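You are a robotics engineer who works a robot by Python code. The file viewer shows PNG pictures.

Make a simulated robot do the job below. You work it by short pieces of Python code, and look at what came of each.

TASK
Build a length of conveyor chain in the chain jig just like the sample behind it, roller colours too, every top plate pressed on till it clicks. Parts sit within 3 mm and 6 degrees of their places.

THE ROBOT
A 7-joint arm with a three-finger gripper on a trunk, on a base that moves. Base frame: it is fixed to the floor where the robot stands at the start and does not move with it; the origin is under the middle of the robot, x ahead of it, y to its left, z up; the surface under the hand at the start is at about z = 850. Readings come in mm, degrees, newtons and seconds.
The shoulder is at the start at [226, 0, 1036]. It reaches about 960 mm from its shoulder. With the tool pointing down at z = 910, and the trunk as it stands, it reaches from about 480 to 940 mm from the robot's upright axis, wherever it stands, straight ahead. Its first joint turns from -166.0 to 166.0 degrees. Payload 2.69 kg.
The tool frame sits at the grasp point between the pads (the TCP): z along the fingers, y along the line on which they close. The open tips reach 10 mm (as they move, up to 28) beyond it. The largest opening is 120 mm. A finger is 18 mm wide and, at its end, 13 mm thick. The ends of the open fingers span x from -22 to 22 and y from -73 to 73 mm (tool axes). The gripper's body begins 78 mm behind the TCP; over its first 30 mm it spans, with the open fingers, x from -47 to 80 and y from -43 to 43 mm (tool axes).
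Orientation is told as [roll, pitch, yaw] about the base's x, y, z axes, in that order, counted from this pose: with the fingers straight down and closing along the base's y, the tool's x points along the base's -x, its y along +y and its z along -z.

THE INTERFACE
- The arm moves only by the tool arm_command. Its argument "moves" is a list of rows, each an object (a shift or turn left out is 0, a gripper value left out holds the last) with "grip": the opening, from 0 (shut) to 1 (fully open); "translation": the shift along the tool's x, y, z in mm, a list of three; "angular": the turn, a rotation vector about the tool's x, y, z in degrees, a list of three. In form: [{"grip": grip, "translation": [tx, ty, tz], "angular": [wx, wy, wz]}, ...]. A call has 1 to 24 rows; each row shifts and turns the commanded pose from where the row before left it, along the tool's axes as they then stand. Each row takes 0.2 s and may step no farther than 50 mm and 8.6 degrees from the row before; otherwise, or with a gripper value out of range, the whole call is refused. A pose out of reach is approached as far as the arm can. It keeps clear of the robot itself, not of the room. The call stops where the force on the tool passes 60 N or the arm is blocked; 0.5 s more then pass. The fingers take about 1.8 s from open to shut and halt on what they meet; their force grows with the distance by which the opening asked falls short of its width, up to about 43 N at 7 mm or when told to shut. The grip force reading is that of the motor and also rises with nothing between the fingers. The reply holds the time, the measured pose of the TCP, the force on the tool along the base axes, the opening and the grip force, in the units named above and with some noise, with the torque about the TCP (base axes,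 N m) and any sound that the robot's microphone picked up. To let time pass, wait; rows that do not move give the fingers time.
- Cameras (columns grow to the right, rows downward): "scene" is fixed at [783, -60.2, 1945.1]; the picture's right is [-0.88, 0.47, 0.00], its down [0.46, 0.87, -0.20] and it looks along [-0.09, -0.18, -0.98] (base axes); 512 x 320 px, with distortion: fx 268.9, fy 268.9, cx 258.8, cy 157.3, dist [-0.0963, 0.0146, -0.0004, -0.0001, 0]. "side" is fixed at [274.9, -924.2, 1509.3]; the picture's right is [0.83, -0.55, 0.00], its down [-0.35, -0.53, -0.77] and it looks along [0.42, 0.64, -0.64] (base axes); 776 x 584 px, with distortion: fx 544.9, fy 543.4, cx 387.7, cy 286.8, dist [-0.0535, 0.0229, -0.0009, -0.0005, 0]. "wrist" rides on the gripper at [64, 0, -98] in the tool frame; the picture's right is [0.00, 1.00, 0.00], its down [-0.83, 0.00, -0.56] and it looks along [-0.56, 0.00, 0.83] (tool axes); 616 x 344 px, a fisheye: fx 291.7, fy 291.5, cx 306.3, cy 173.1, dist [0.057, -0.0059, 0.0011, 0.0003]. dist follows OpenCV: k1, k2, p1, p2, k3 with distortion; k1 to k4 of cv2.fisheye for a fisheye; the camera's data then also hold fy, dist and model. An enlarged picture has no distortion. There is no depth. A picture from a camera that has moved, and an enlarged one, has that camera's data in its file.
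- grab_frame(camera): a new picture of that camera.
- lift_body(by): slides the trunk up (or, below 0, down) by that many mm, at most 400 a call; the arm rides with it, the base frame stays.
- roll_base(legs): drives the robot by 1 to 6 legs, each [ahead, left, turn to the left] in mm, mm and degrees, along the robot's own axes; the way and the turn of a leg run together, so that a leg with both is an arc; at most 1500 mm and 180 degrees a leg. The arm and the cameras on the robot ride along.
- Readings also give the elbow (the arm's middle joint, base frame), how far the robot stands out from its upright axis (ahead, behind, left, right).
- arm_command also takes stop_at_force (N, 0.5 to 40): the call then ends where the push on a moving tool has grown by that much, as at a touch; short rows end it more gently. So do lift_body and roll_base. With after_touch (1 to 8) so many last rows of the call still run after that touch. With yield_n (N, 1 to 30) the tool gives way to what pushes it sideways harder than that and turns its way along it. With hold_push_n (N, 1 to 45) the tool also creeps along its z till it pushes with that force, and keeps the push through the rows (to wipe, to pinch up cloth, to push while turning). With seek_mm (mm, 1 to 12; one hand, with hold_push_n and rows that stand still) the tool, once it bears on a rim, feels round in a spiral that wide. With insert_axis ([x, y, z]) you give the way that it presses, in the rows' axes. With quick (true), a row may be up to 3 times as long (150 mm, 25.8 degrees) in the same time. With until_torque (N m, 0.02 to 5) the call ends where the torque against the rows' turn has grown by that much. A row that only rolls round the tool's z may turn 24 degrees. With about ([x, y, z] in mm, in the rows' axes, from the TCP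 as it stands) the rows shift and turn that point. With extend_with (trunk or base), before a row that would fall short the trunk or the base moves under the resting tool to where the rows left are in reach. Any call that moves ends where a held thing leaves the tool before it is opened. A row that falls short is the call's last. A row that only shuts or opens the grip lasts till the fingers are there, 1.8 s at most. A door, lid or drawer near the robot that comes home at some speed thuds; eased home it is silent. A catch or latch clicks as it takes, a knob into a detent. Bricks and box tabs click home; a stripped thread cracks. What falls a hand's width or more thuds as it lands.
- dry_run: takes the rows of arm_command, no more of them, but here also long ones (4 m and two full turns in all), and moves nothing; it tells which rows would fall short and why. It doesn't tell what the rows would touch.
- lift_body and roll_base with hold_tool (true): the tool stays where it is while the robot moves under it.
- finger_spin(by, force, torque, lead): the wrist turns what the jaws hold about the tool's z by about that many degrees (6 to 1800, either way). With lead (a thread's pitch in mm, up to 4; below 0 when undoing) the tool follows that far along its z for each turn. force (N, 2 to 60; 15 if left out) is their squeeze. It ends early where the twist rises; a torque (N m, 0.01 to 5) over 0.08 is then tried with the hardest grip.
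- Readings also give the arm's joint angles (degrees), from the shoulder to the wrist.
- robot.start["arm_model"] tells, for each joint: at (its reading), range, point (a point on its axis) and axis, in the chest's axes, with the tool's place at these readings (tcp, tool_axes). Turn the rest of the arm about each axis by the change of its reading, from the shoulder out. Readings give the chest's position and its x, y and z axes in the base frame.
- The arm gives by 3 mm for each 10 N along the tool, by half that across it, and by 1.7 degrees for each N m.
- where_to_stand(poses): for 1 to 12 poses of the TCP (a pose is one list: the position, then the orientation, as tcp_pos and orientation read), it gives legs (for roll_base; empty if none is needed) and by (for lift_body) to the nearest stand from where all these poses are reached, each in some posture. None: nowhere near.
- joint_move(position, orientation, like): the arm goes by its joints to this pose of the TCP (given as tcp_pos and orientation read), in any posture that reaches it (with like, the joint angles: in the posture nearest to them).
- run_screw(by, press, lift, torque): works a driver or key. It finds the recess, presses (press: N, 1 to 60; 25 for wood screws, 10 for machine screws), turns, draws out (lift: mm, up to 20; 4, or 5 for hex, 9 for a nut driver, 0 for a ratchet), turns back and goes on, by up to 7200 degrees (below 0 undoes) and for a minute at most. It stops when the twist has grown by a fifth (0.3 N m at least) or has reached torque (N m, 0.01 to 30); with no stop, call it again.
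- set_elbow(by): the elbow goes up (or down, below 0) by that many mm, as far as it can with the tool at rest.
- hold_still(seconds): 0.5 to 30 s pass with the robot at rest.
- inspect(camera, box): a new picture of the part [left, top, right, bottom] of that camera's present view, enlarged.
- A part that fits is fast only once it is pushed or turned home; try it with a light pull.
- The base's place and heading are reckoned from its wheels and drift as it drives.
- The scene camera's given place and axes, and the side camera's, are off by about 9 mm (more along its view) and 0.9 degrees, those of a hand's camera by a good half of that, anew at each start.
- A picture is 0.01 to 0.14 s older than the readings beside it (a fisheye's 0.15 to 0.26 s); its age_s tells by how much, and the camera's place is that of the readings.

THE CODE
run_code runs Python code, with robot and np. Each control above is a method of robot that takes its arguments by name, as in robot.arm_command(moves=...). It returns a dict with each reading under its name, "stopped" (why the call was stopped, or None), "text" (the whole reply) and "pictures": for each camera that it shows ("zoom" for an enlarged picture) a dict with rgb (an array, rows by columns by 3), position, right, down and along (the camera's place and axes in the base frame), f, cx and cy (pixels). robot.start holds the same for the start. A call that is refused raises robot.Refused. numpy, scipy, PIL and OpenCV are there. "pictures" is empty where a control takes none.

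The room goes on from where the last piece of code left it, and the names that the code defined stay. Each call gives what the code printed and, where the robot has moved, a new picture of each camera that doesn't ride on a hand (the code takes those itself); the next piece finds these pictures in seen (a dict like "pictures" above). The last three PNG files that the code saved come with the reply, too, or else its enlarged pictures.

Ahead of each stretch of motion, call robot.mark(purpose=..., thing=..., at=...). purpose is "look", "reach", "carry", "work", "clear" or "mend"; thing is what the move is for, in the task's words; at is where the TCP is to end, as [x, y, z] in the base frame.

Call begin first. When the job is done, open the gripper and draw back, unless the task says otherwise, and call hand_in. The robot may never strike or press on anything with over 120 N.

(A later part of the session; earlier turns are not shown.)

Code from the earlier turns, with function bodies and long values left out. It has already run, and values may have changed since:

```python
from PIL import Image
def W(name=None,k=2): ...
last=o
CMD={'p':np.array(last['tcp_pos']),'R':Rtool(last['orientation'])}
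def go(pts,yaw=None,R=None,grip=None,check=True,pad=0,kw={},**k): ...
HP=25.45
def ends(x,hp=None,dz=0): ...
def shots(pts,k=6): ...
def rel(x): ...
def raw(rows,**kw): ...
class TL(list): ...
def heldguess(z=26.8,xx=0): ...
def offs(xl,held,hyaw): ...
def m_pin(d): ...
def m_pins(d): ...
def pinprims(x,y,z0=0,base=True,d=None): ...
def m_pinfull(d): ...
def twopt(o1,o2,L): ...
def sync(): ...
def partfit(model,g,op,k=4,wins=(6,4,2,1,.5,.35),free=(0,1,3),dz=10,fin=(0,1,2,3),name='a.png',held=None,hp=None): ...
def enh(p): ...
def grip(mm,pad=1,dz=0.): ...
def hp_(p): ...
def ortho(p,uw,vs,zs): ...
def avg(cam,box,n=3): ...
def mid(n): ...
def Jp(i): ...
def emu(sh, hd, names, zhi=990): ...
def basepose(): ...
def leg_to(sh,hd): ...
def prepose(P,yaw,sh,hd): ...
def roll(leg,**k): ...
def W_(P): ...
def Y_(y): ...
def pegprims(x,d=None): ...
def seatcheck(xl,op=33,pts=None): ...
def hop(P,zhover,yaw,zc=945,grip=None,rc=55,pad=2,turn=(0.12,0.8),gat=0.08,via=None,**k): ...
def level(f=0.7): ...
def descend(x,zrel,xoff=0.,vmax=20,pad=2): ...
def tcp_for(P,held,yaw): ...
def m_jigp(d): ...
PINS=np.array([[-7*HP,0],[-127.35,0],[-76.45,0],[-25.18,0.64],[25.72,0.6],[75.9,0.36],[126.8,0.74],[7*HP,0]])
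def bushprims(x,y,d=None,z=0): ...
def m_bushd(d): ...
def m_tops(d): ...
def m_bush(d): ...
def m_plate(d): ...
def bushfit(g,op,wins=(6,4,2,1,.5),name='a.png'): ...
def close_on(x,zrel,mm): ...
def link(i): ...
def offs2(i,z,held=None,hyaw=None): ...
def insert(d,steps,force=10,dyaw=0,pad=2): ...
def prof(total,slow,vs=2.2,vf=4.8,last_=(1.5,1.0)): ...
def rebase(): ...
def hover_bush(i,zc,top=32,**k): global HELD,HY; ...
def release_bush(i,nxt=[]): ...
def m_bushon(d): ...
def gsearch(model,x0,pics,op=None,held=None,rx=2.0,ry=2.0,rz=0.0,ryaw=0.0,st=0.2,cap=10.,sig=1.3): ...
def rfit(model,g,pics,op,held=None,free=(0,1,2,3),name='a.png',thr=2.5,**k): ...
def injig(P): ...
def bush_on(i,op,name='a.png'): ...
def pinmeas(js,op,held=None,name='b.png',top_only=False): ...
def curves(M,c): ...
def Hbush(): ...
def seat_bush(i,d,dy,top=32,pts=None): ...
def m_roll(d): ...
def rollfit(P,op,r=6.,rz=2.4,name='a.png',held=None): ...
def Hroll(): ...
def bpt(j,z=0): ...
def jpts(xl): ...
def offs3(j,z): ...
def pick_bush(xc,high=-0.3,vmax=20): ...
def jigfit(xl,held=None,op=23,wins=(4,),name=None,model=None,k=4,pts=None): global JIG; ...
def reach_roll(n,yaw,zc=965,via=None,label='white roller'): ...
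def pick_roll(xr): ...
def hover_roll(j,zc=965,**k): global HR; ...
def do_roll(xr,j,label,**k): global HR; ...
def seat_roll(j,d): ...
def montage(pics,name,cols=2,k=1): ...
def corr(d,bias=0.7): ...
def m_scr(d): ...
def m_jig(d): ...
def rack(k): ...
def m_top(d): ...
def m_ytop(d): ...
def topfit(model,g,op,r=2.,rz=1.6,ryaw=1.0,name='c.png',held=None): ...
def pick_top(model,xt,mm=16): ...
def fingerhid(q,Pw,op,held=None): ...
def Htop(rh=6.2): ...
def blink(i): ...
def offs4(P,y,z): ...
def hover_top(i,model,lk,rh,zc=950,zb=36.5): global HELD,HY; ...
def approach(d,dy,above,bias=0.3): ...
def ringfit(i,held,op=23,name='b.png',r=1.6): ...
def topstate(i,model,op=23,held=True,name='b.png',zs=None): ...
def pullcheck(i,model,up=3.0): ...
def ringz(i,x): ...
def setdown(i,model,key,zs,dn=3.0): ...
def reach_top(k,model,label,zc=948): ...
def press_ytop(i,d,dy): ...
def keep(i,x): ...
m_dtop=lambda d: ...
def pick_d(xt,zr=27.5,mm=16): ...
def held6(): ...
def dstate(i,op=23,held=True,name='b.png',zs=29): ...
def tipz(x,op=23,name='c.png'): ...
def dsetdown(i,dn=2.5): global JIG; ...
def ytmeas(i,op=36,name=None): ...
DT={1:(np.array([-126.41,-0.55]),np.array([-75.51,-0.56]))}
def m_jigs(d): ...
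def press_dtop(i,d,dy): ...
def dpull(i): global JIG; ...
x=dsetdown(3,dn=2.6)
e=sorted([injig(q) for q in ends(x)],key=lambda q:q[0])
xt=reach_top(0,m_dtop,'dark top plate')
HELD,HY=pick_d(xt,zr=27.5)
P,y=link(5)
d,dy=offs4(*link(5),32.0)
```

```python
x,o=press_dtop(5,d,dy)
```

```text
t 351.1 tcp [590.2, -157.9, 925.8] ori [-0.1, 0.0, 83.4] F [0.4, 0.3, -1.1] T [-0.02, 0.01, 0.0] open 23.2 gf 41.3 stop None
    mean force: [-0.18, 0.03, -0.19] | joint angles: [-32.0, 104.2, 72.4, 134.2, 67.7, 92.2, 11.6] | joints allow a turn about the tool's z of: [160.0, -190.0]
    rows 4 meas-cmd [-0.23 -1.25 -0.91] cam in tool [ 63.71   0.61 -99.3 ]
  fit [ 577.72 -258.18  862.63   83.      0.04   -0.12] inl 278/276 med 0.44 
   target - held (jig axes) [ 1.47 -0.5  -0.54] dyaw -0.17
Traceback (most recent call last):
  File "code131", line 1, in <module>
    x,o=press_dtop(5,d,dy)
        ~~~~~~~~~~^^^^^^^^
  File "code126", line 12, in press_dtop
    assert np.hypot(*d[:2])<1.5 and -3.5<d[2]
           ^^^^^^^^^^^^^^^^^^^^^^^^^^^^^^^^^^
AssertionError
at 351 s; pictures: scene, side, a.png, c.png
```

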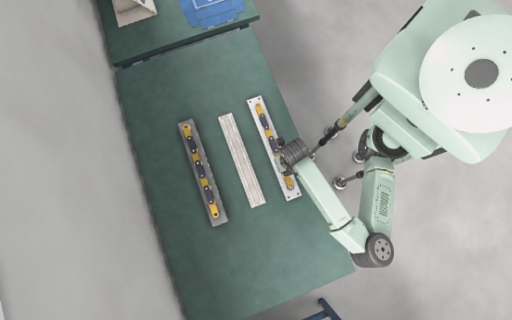

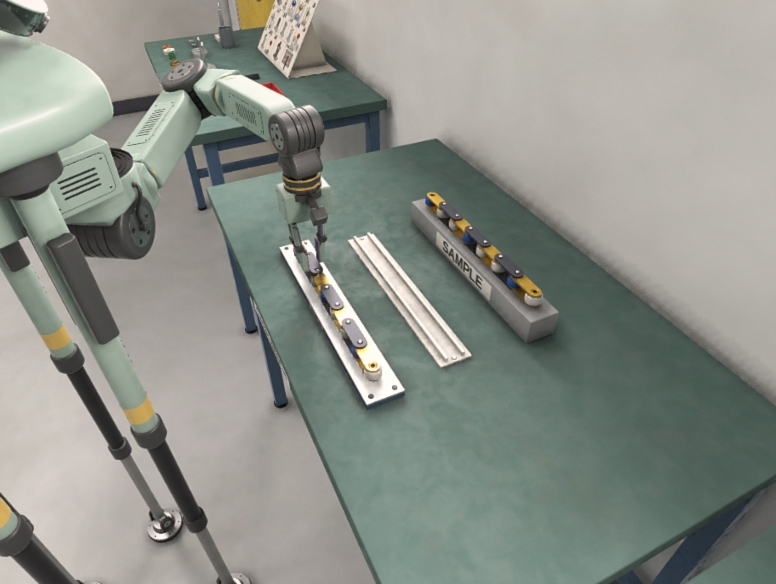

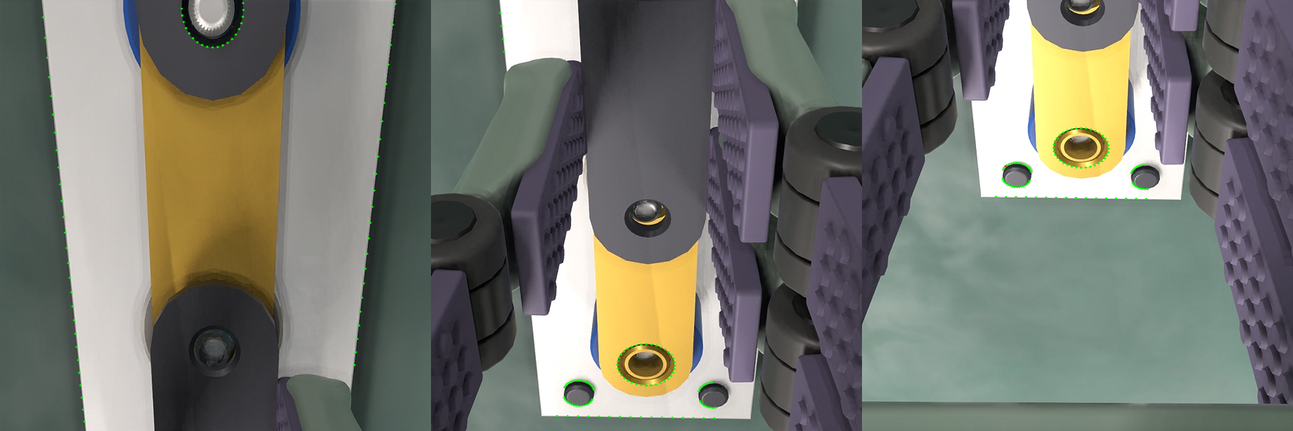

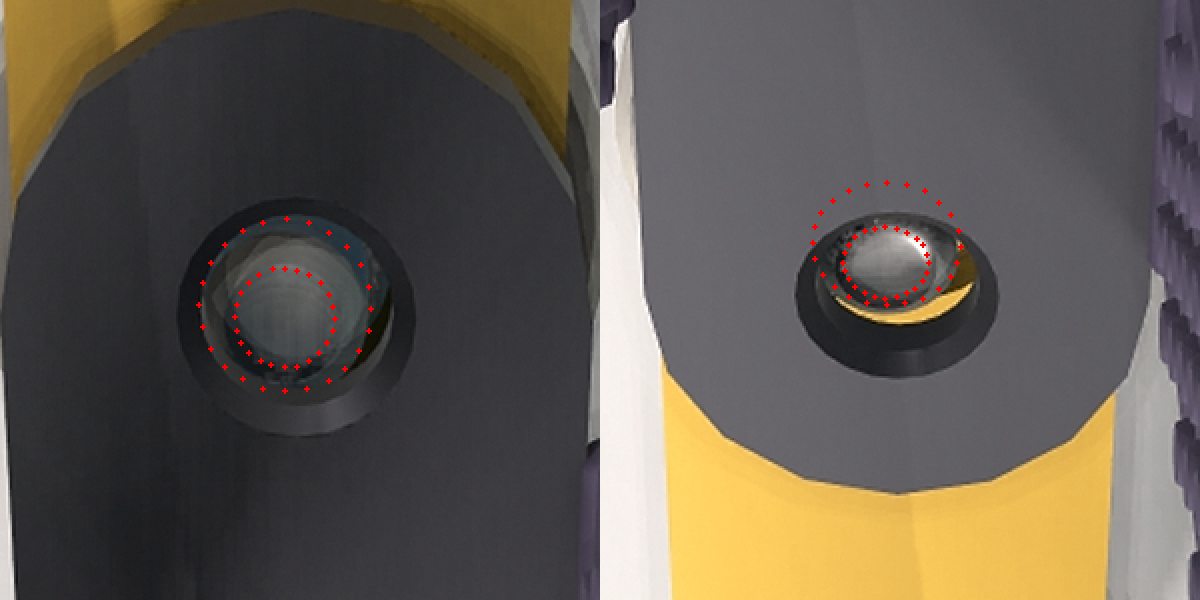

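```python
jigfit(4*HP,held=Htop(3.73),op=23,wins=(2,));d,dy=offs4(*link(5),32.0)
robot.mark(purpose='work',thing='dark top plate',at=[float(v) for v in CMD['p']+[d[0],d[1],d[2]-7.2]])
o=insert(d*0.85,[0.0,0.4,0.8]+[1.4]*5+[1.25]*13,force=25,pad=0,dyaw=0.5*dy)
x=dstate(5);tipz(x);
```

```text
fit [ 577.72 -258.18  862.65   83.      0.04   -0.12] inl 277/276 med 0.44 
   target - held (jig axes) [ 1.47 -0.51 -0.52] dyaw -0.17
t 355.0 tcp [590.3, -155.6, 919.0] ori [-0.2, -0.2, 83.5] F [-0.2, 0.7, 3.6] T [0.14, 0.02, -0.01] open 23.2 gf 41.3 stop stopped in row 17: the force on the tool changed by as much as was asked; the commanded pose now lies on the row's line, as far along as the tool got
    joint angles: [-32.1, 103.9, 73.6, 134.7, 68.9, 91.6, 11.6] | joints allow a turn about the tool's z of: [160.0, -190.0] | heard: snap | stopped in row 17: the force on the tool changed by as much as was asked; the commanded pose now lies on the row's line, as far along as the tool got
  fit [ 578.52 -258.97  862.29   82.95    0.02   -0.16] inl 267/267 med 0.58 
  fit [ 590.76 -157.78  891.19   83.35    0.      0.  ] inl 153/160 med 0.12 
   top face over jig [102.01   0.28  28.62] ends [array([76.55,  0.1 , 28.71]), array([127.45,   0.45,  28.56])] in hand [ 1.1  -0.2  27.64]
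  fit [ 590.82 -157.64  893.39   83.35    0.      0.  ] inl 30/37 med 0.29 
   pin tips over the plate face by 2.21 xy [0.06 0.14]
at 355 s; pictures: scene, side, a.png, b.png, c.png
```

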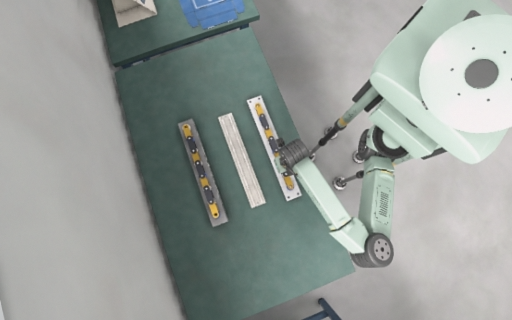

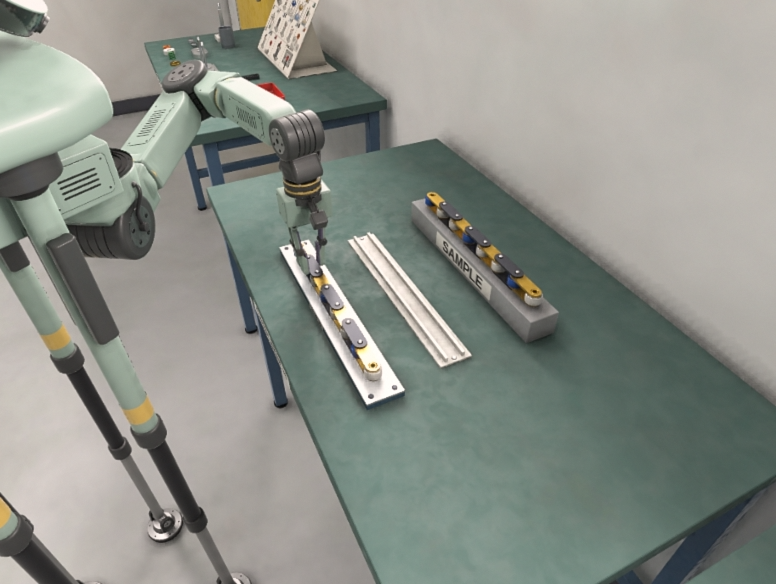

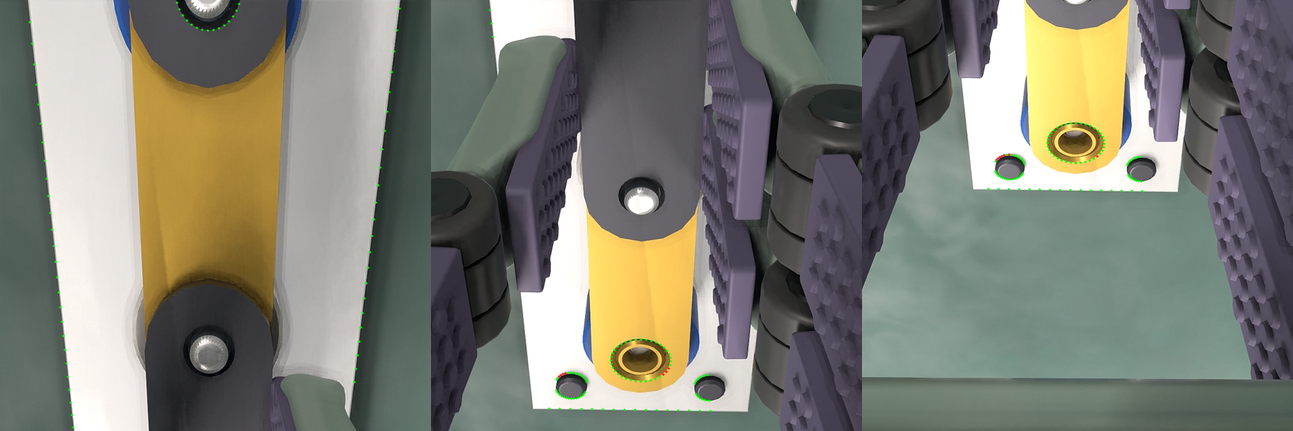

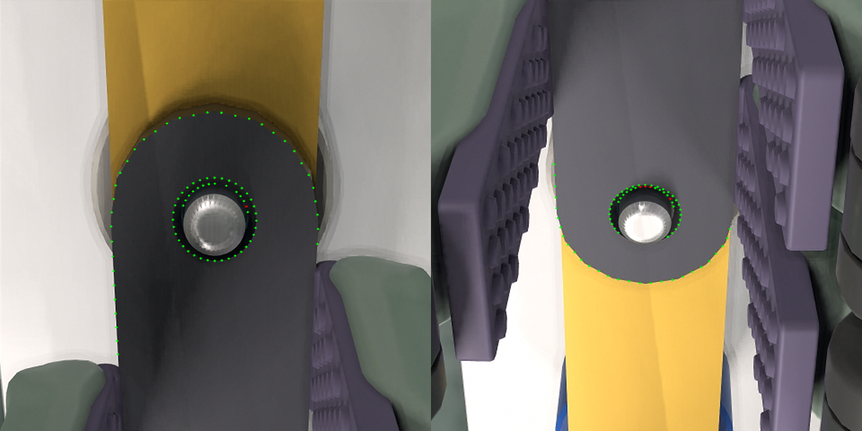

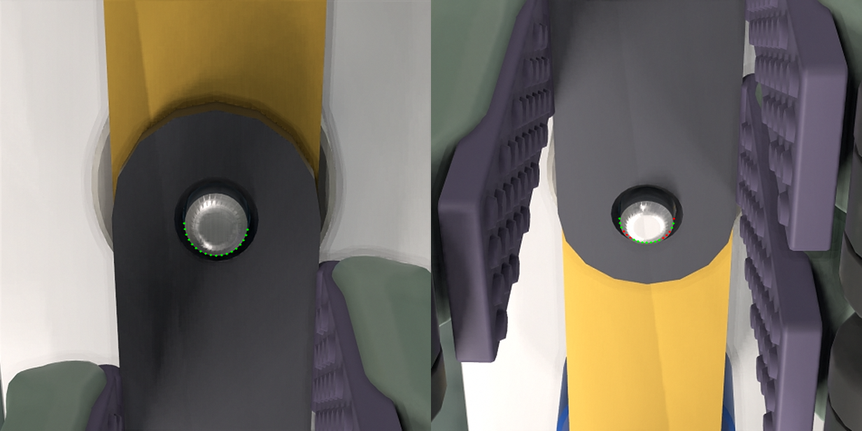

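```python
x=dpull(5)
```

```text
t 356.2 tcp [590.2, -155.7, 919.2] ori [-0.1, -0.2, 83.5] F [0.5, 2.4, -2.9] T [0.12, -0.03, 0.02] open 23.2 gf 41.3 stop None
    mean force: [0.75, 2.06, -2.67] | joint angles: [-32.0, 103.9, 73.6, 134.7, 68.8, 91.6, 11.5] | joints allow a turn about the tool's z of: [160.0, -190.0]
  fit [ 590.59 -157.84  891.31   83.38    0.      0.  ] inl 150/160 med 0.14 
   in hand [ 1.1  -0.2  27.63] face over jig [101.93   0.45  28.74]
  fit [ 590.65 -157.67  893.47   83.38    0.      0.  ] inl 30/37 med 0.29 
   pin tips over the plate face by 2.17 xy [0.07 0.16]
at 356 s; pictures: scene, side, b.png, c.png
```

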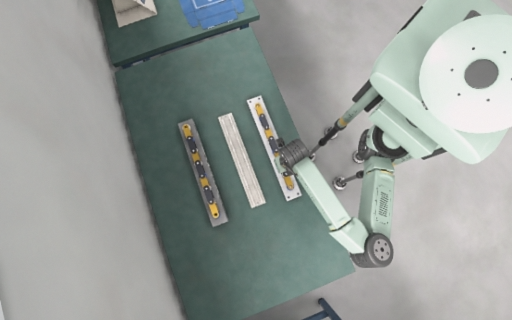

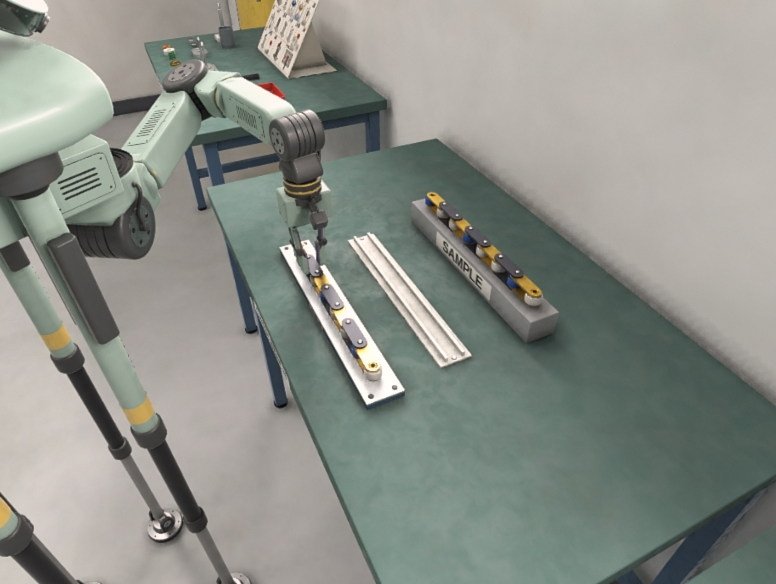

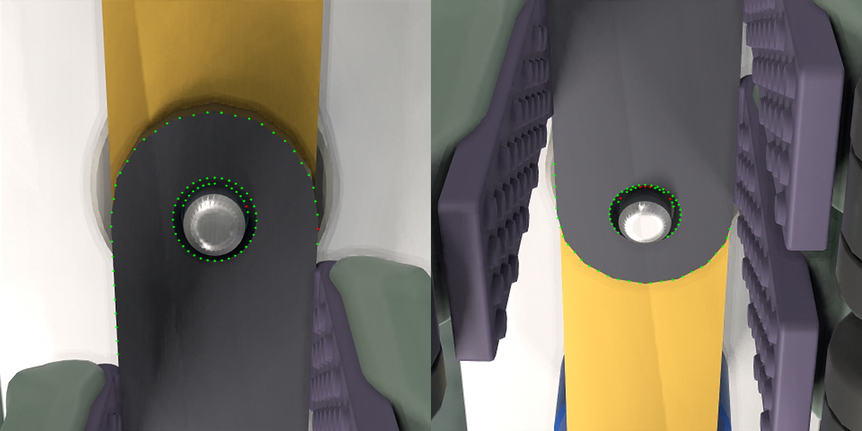

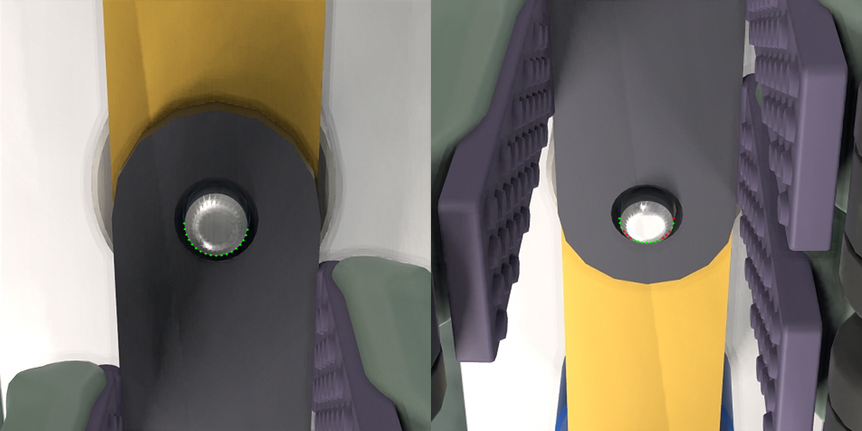

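```python
o=raw([{'translation':[0,0,-1.6]}]+[{'translation':[0,0,0]}]*3,stop_at_force=8)
g=heldguess(z=HELD[2],xx=HELD[0]);g[3]+=HY
mdl=lambda d:m_dtop(None)+[('solid',s_*HP,0,3.4,-3,3.0) for s_ in(-1,1)]
x=rfit(mdl,g,shots(ends(g)),23,rx=1.4,ry=1.4,rz=2.8,ryaw=0.5,name='b.png',thr=1.5);print('   in hand',rel(x)[0],'face over jig',injig(x))
tipz(x);
```

```text
t 357.2 tcp [592.3, -156.3, 920.1] ori [0.1, 0.0, 83.6] F [1.0, 1.0, -3.9] T [0.06, 0.01, 0.01] open 23.2 gf 41.2 stop None
    mean force: [0.15, 1.44, -3.69] | joint angles: [-32.2, 103.9, 73.4, 134.7, 68.6, 91.7, 11.7] | joints allow a turn about the tool's z of: [160.0, -190.0]
  fit [ 589.73 -157.91  890.99   83.3     0.      0.  ] inl 153/160 med 0.18 
   in hand [ 1.02 -0.21 27.82] face over jig [101.75   1.29  28.43]
  fit [ 589.79 -157.69  893.07   83.3     0.      0.  ] inl 31/37 med 0.21 
   pin tips over the plate face by 2.07 xy [0.07 0.22]
at 357 s; pictures: scene, side, b.png, c.png
```

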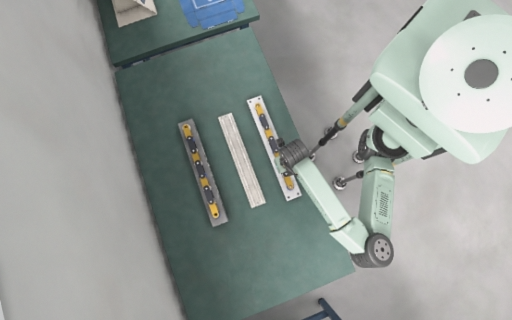

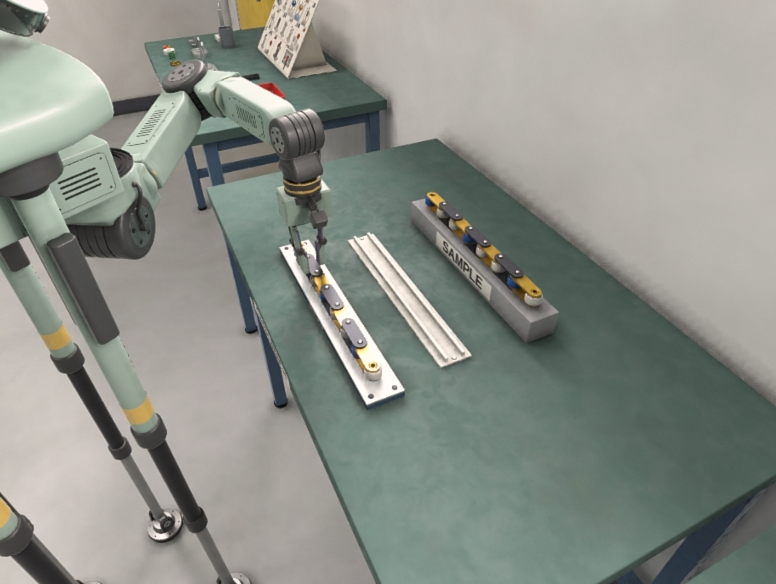

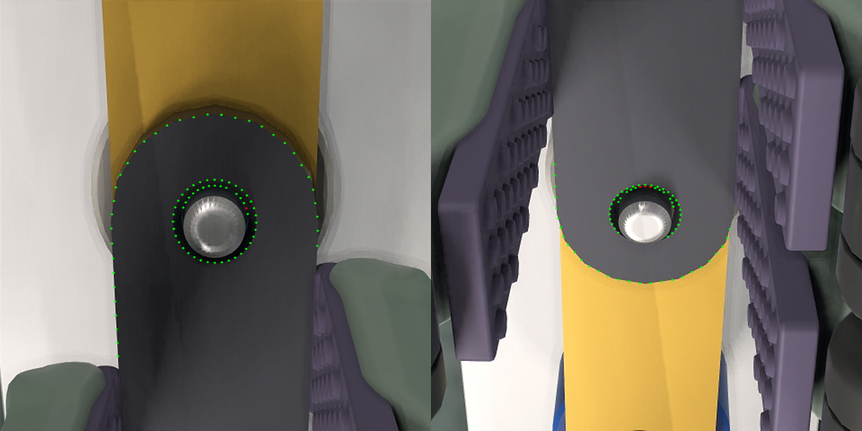

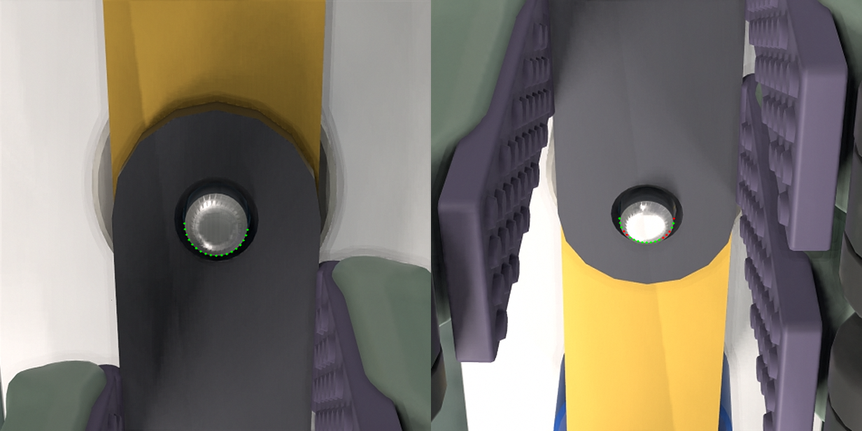

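```python
x=dsetdown(5,dn=2.8);tipz(x,36,name=None)
e=sorted([injig(q) for q in ends(x)],key=lambda q:q[0]);DT[5]=(e[0][:2],e[1][:2]);PINS[5],PINS[6]=DT[5]
ytmeas(6,name='b.png')
```

```text
t 358.5 tcp [592.5, -156.3, 919.6] ori [0.1, 0.1, 83.6] F [0.0, 0.1, -3.1] T [0.0, 0.0, -0.02] open 23.2 gf 41.6 stop None
    joint angles: [-32.2, 103.9, 73.4, 134.7, 68.7, 91.7, 11.7] | joints allow a turn about the tool's z of: [160.0, -190.0]
t 359.5 tcp [591.0, -155.3, 920.7] ori [0.0, 0.1, 83.6] F [-0.3, -1.1, 1.3] T [0.03, 0.01, 0.02] open 36.1 gf 0.0 stop None
    mean force: [-0.08, 0.02, -1.29] | joint angles: [-32.2, 103.9, 73.3, 134.6, 68.6, 91.7, 11.8] | joints allow a turn about the tool's z of: [160.0, -190.0]
  fit [ 578.59 -258.62  861.48   82.9     0.06   -0.11] inl 320/346 med 0.60 
  fit [ 578.58 -258.61  861.47   82.89    0.06   -0.11] inl 319/347 med 0.59 
  fit [ 590.91 -157.37  890.42   83.34    0.      0.  ] inl 203/210 med 0.13 
   top face over jig [102.05   0.32  28.75] ends [array([76.6 ,  0.12, 28.81]), array([127.49,   0.51,  28.7 ])] in hand [ 1.12 -0.16 29.65]
  fit [ 590.97 -157.17  892.54   83.34    0.      0.  ] inl 32/38 med 0.34 
   pin tips over the plate face by 2.12 xy [0.06 0.2 ]
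  fit [ 597.23 -107.41  886.52   82.48    0.      0.  ] inl 152/155 med 0.49 
   link 6 [array([126.95,   0.41,  24.8 ]), array([177.85,   0.04,  24.7 ])] was (array([127.21,   0.22]), array([178.11,   0.41]))
at 360 s; pictures: scene, side, a.png, c.png, b.png
```

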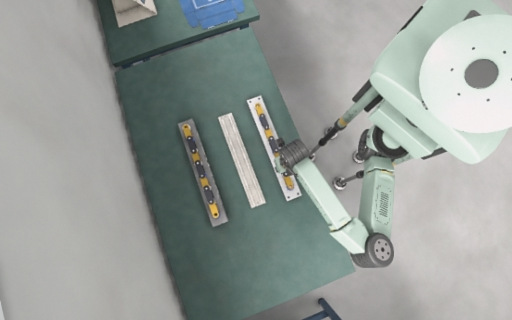

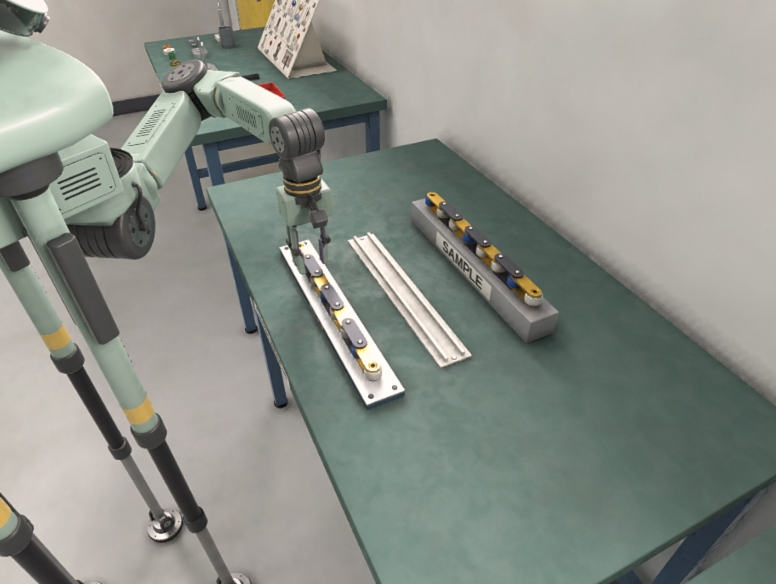

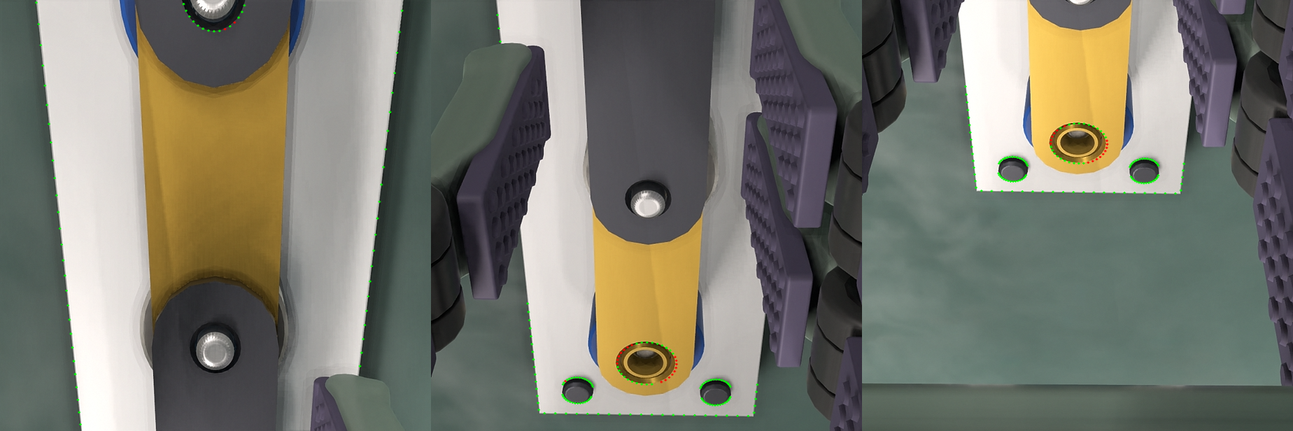

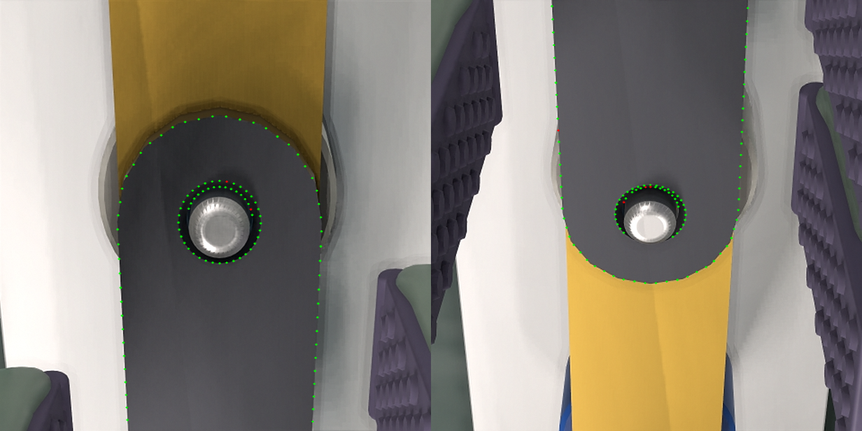

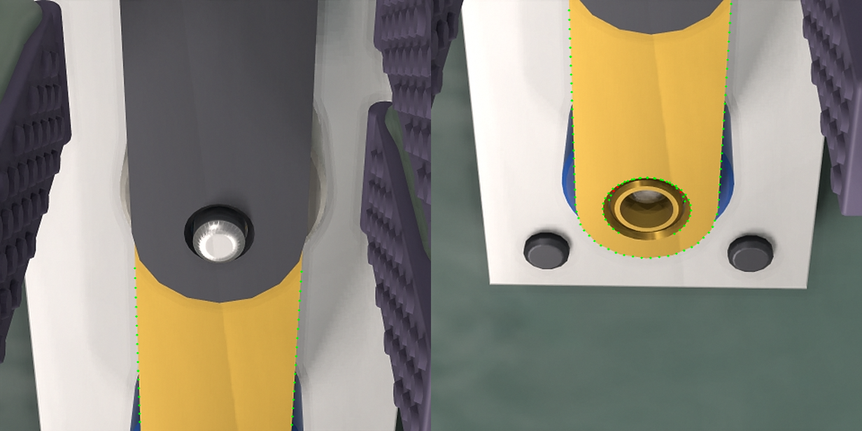

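```python
T=CMD['p']+[0,0,140]
robot.mark(purpose='clear',thing='conveyor chain',at=[float(v) for v in T])
o=go([T],grip=80,gat=0.2,pad=1)
a=robot.inspect(camera='side',box=[260,220,430,420])['pictures']['zoom']['rgb']
b=robot.inspect(camera='side',box=[400,170,570,350])['pictures']['zoom']['rgb']
c=robot.inspect(camera='scene',box=[160,80,320,240])['pictures']['zoom']['rgb']
for n,im in zip('abc',(a,b,c)): Image.fromarray(im).resize((im.shape[1]*3//2,im.shape[0]*3//2),Image.LANCZOS).save(n+'.png')
```

```text
t 361.2 tcp [591.5, -155.8, 1062.2] ori [-0.1, 0.0, 83.5] F [-0.2, -0.1, 0.7] T [0.02, 0.03, 0.02] open 80.1 gf 0.1 stop None
    joint angles: [-31.5, 112.7, 56.6, 121.0, 52.5, 103.5, 15.5] | joints allow a turn about the tool's z of: [160.0, -190.0]
    rows 7 meas-cmd [ 1.21 -0.2   1.9 ] cam in tool [ 63.88  -1.31 -99.6 ]
at 361 s; pictures: scene, side, a.png, b.png, c.png
```

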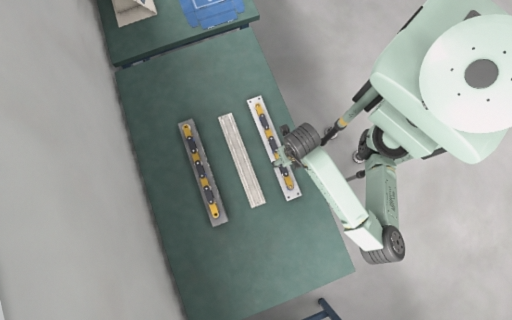

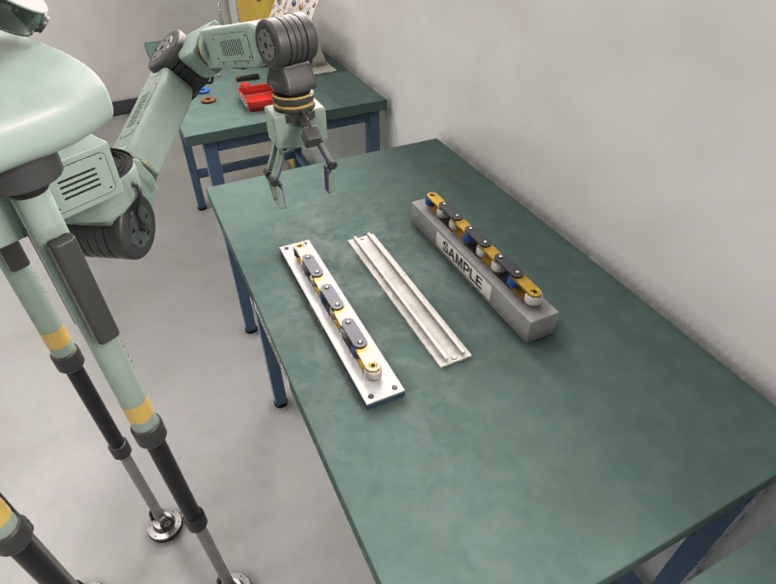

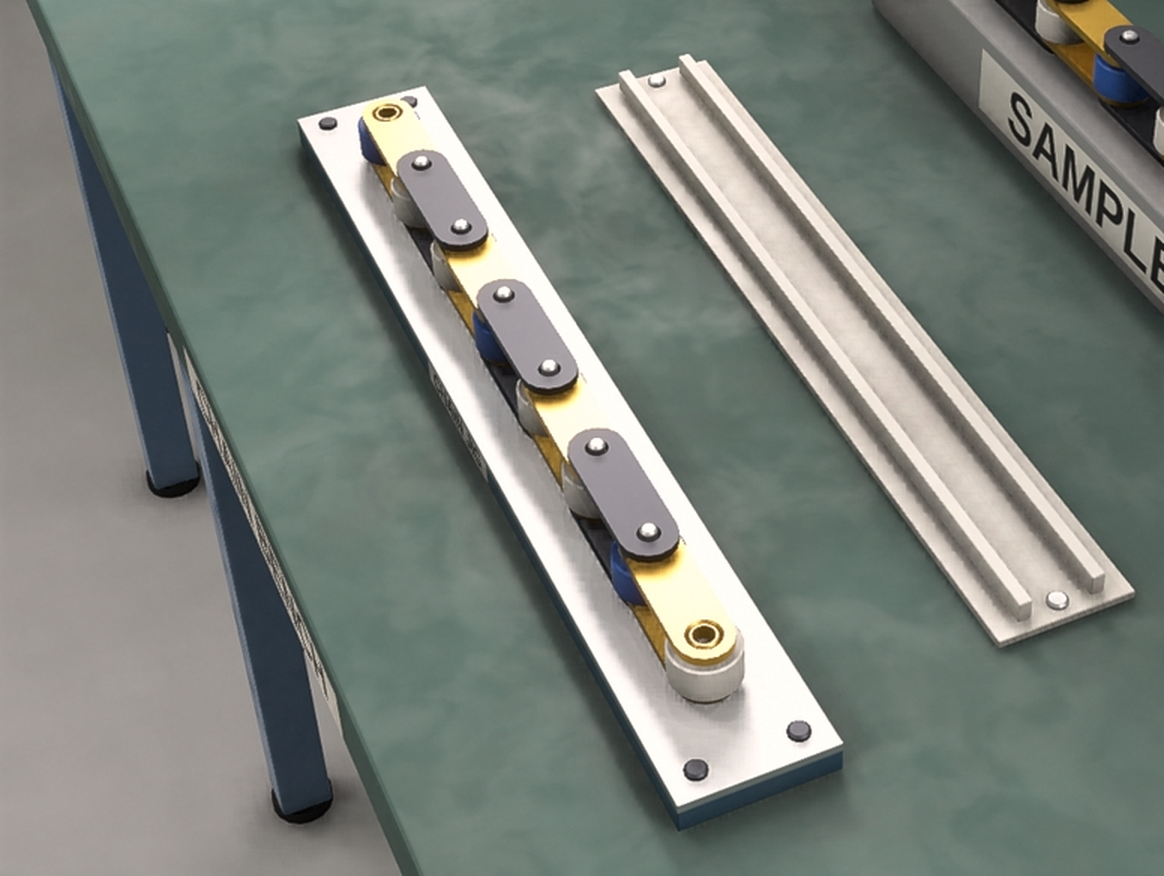

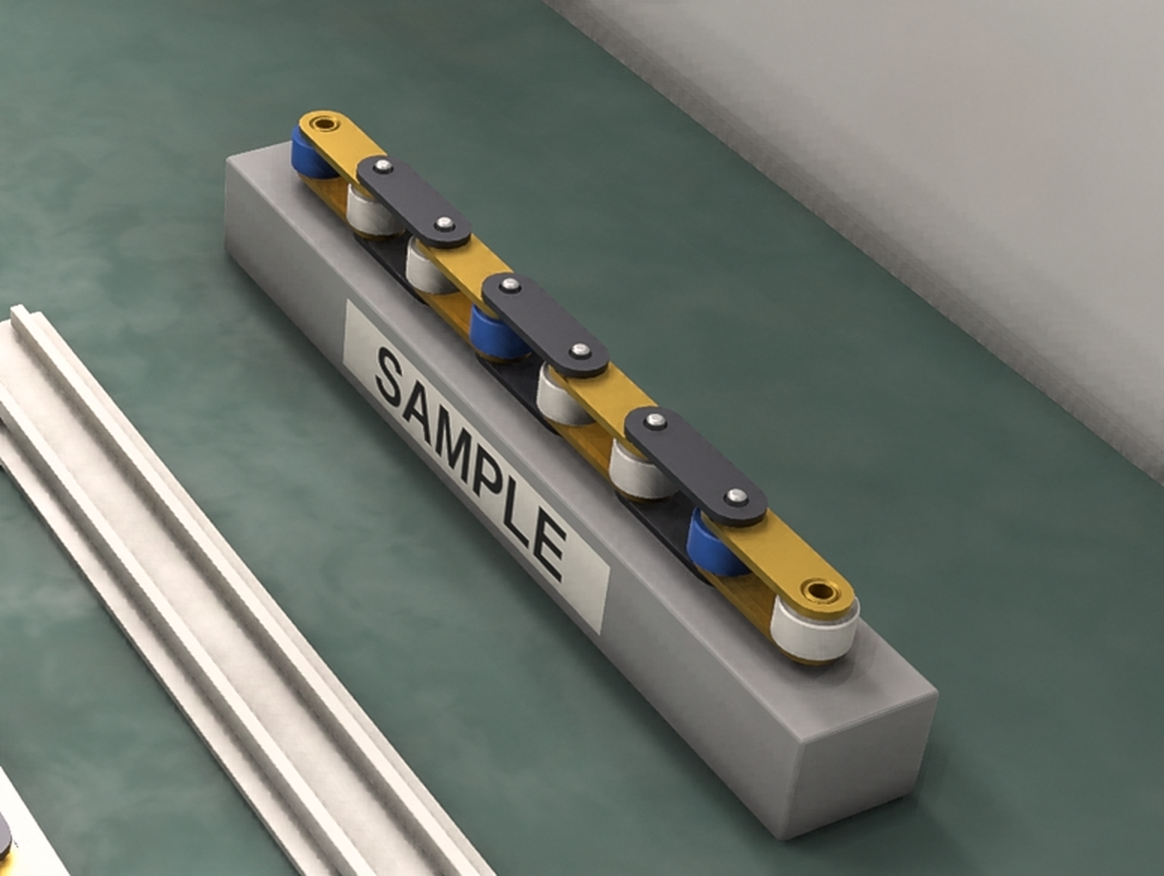

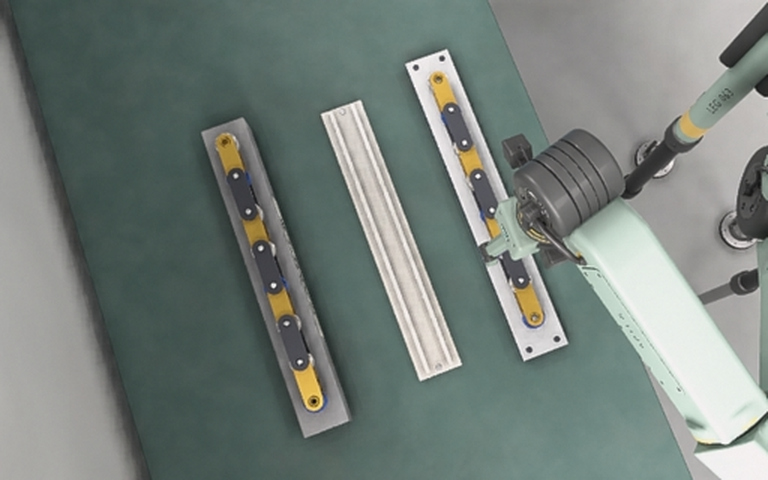

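Request:
hand_in()

```text
Handed in.
```

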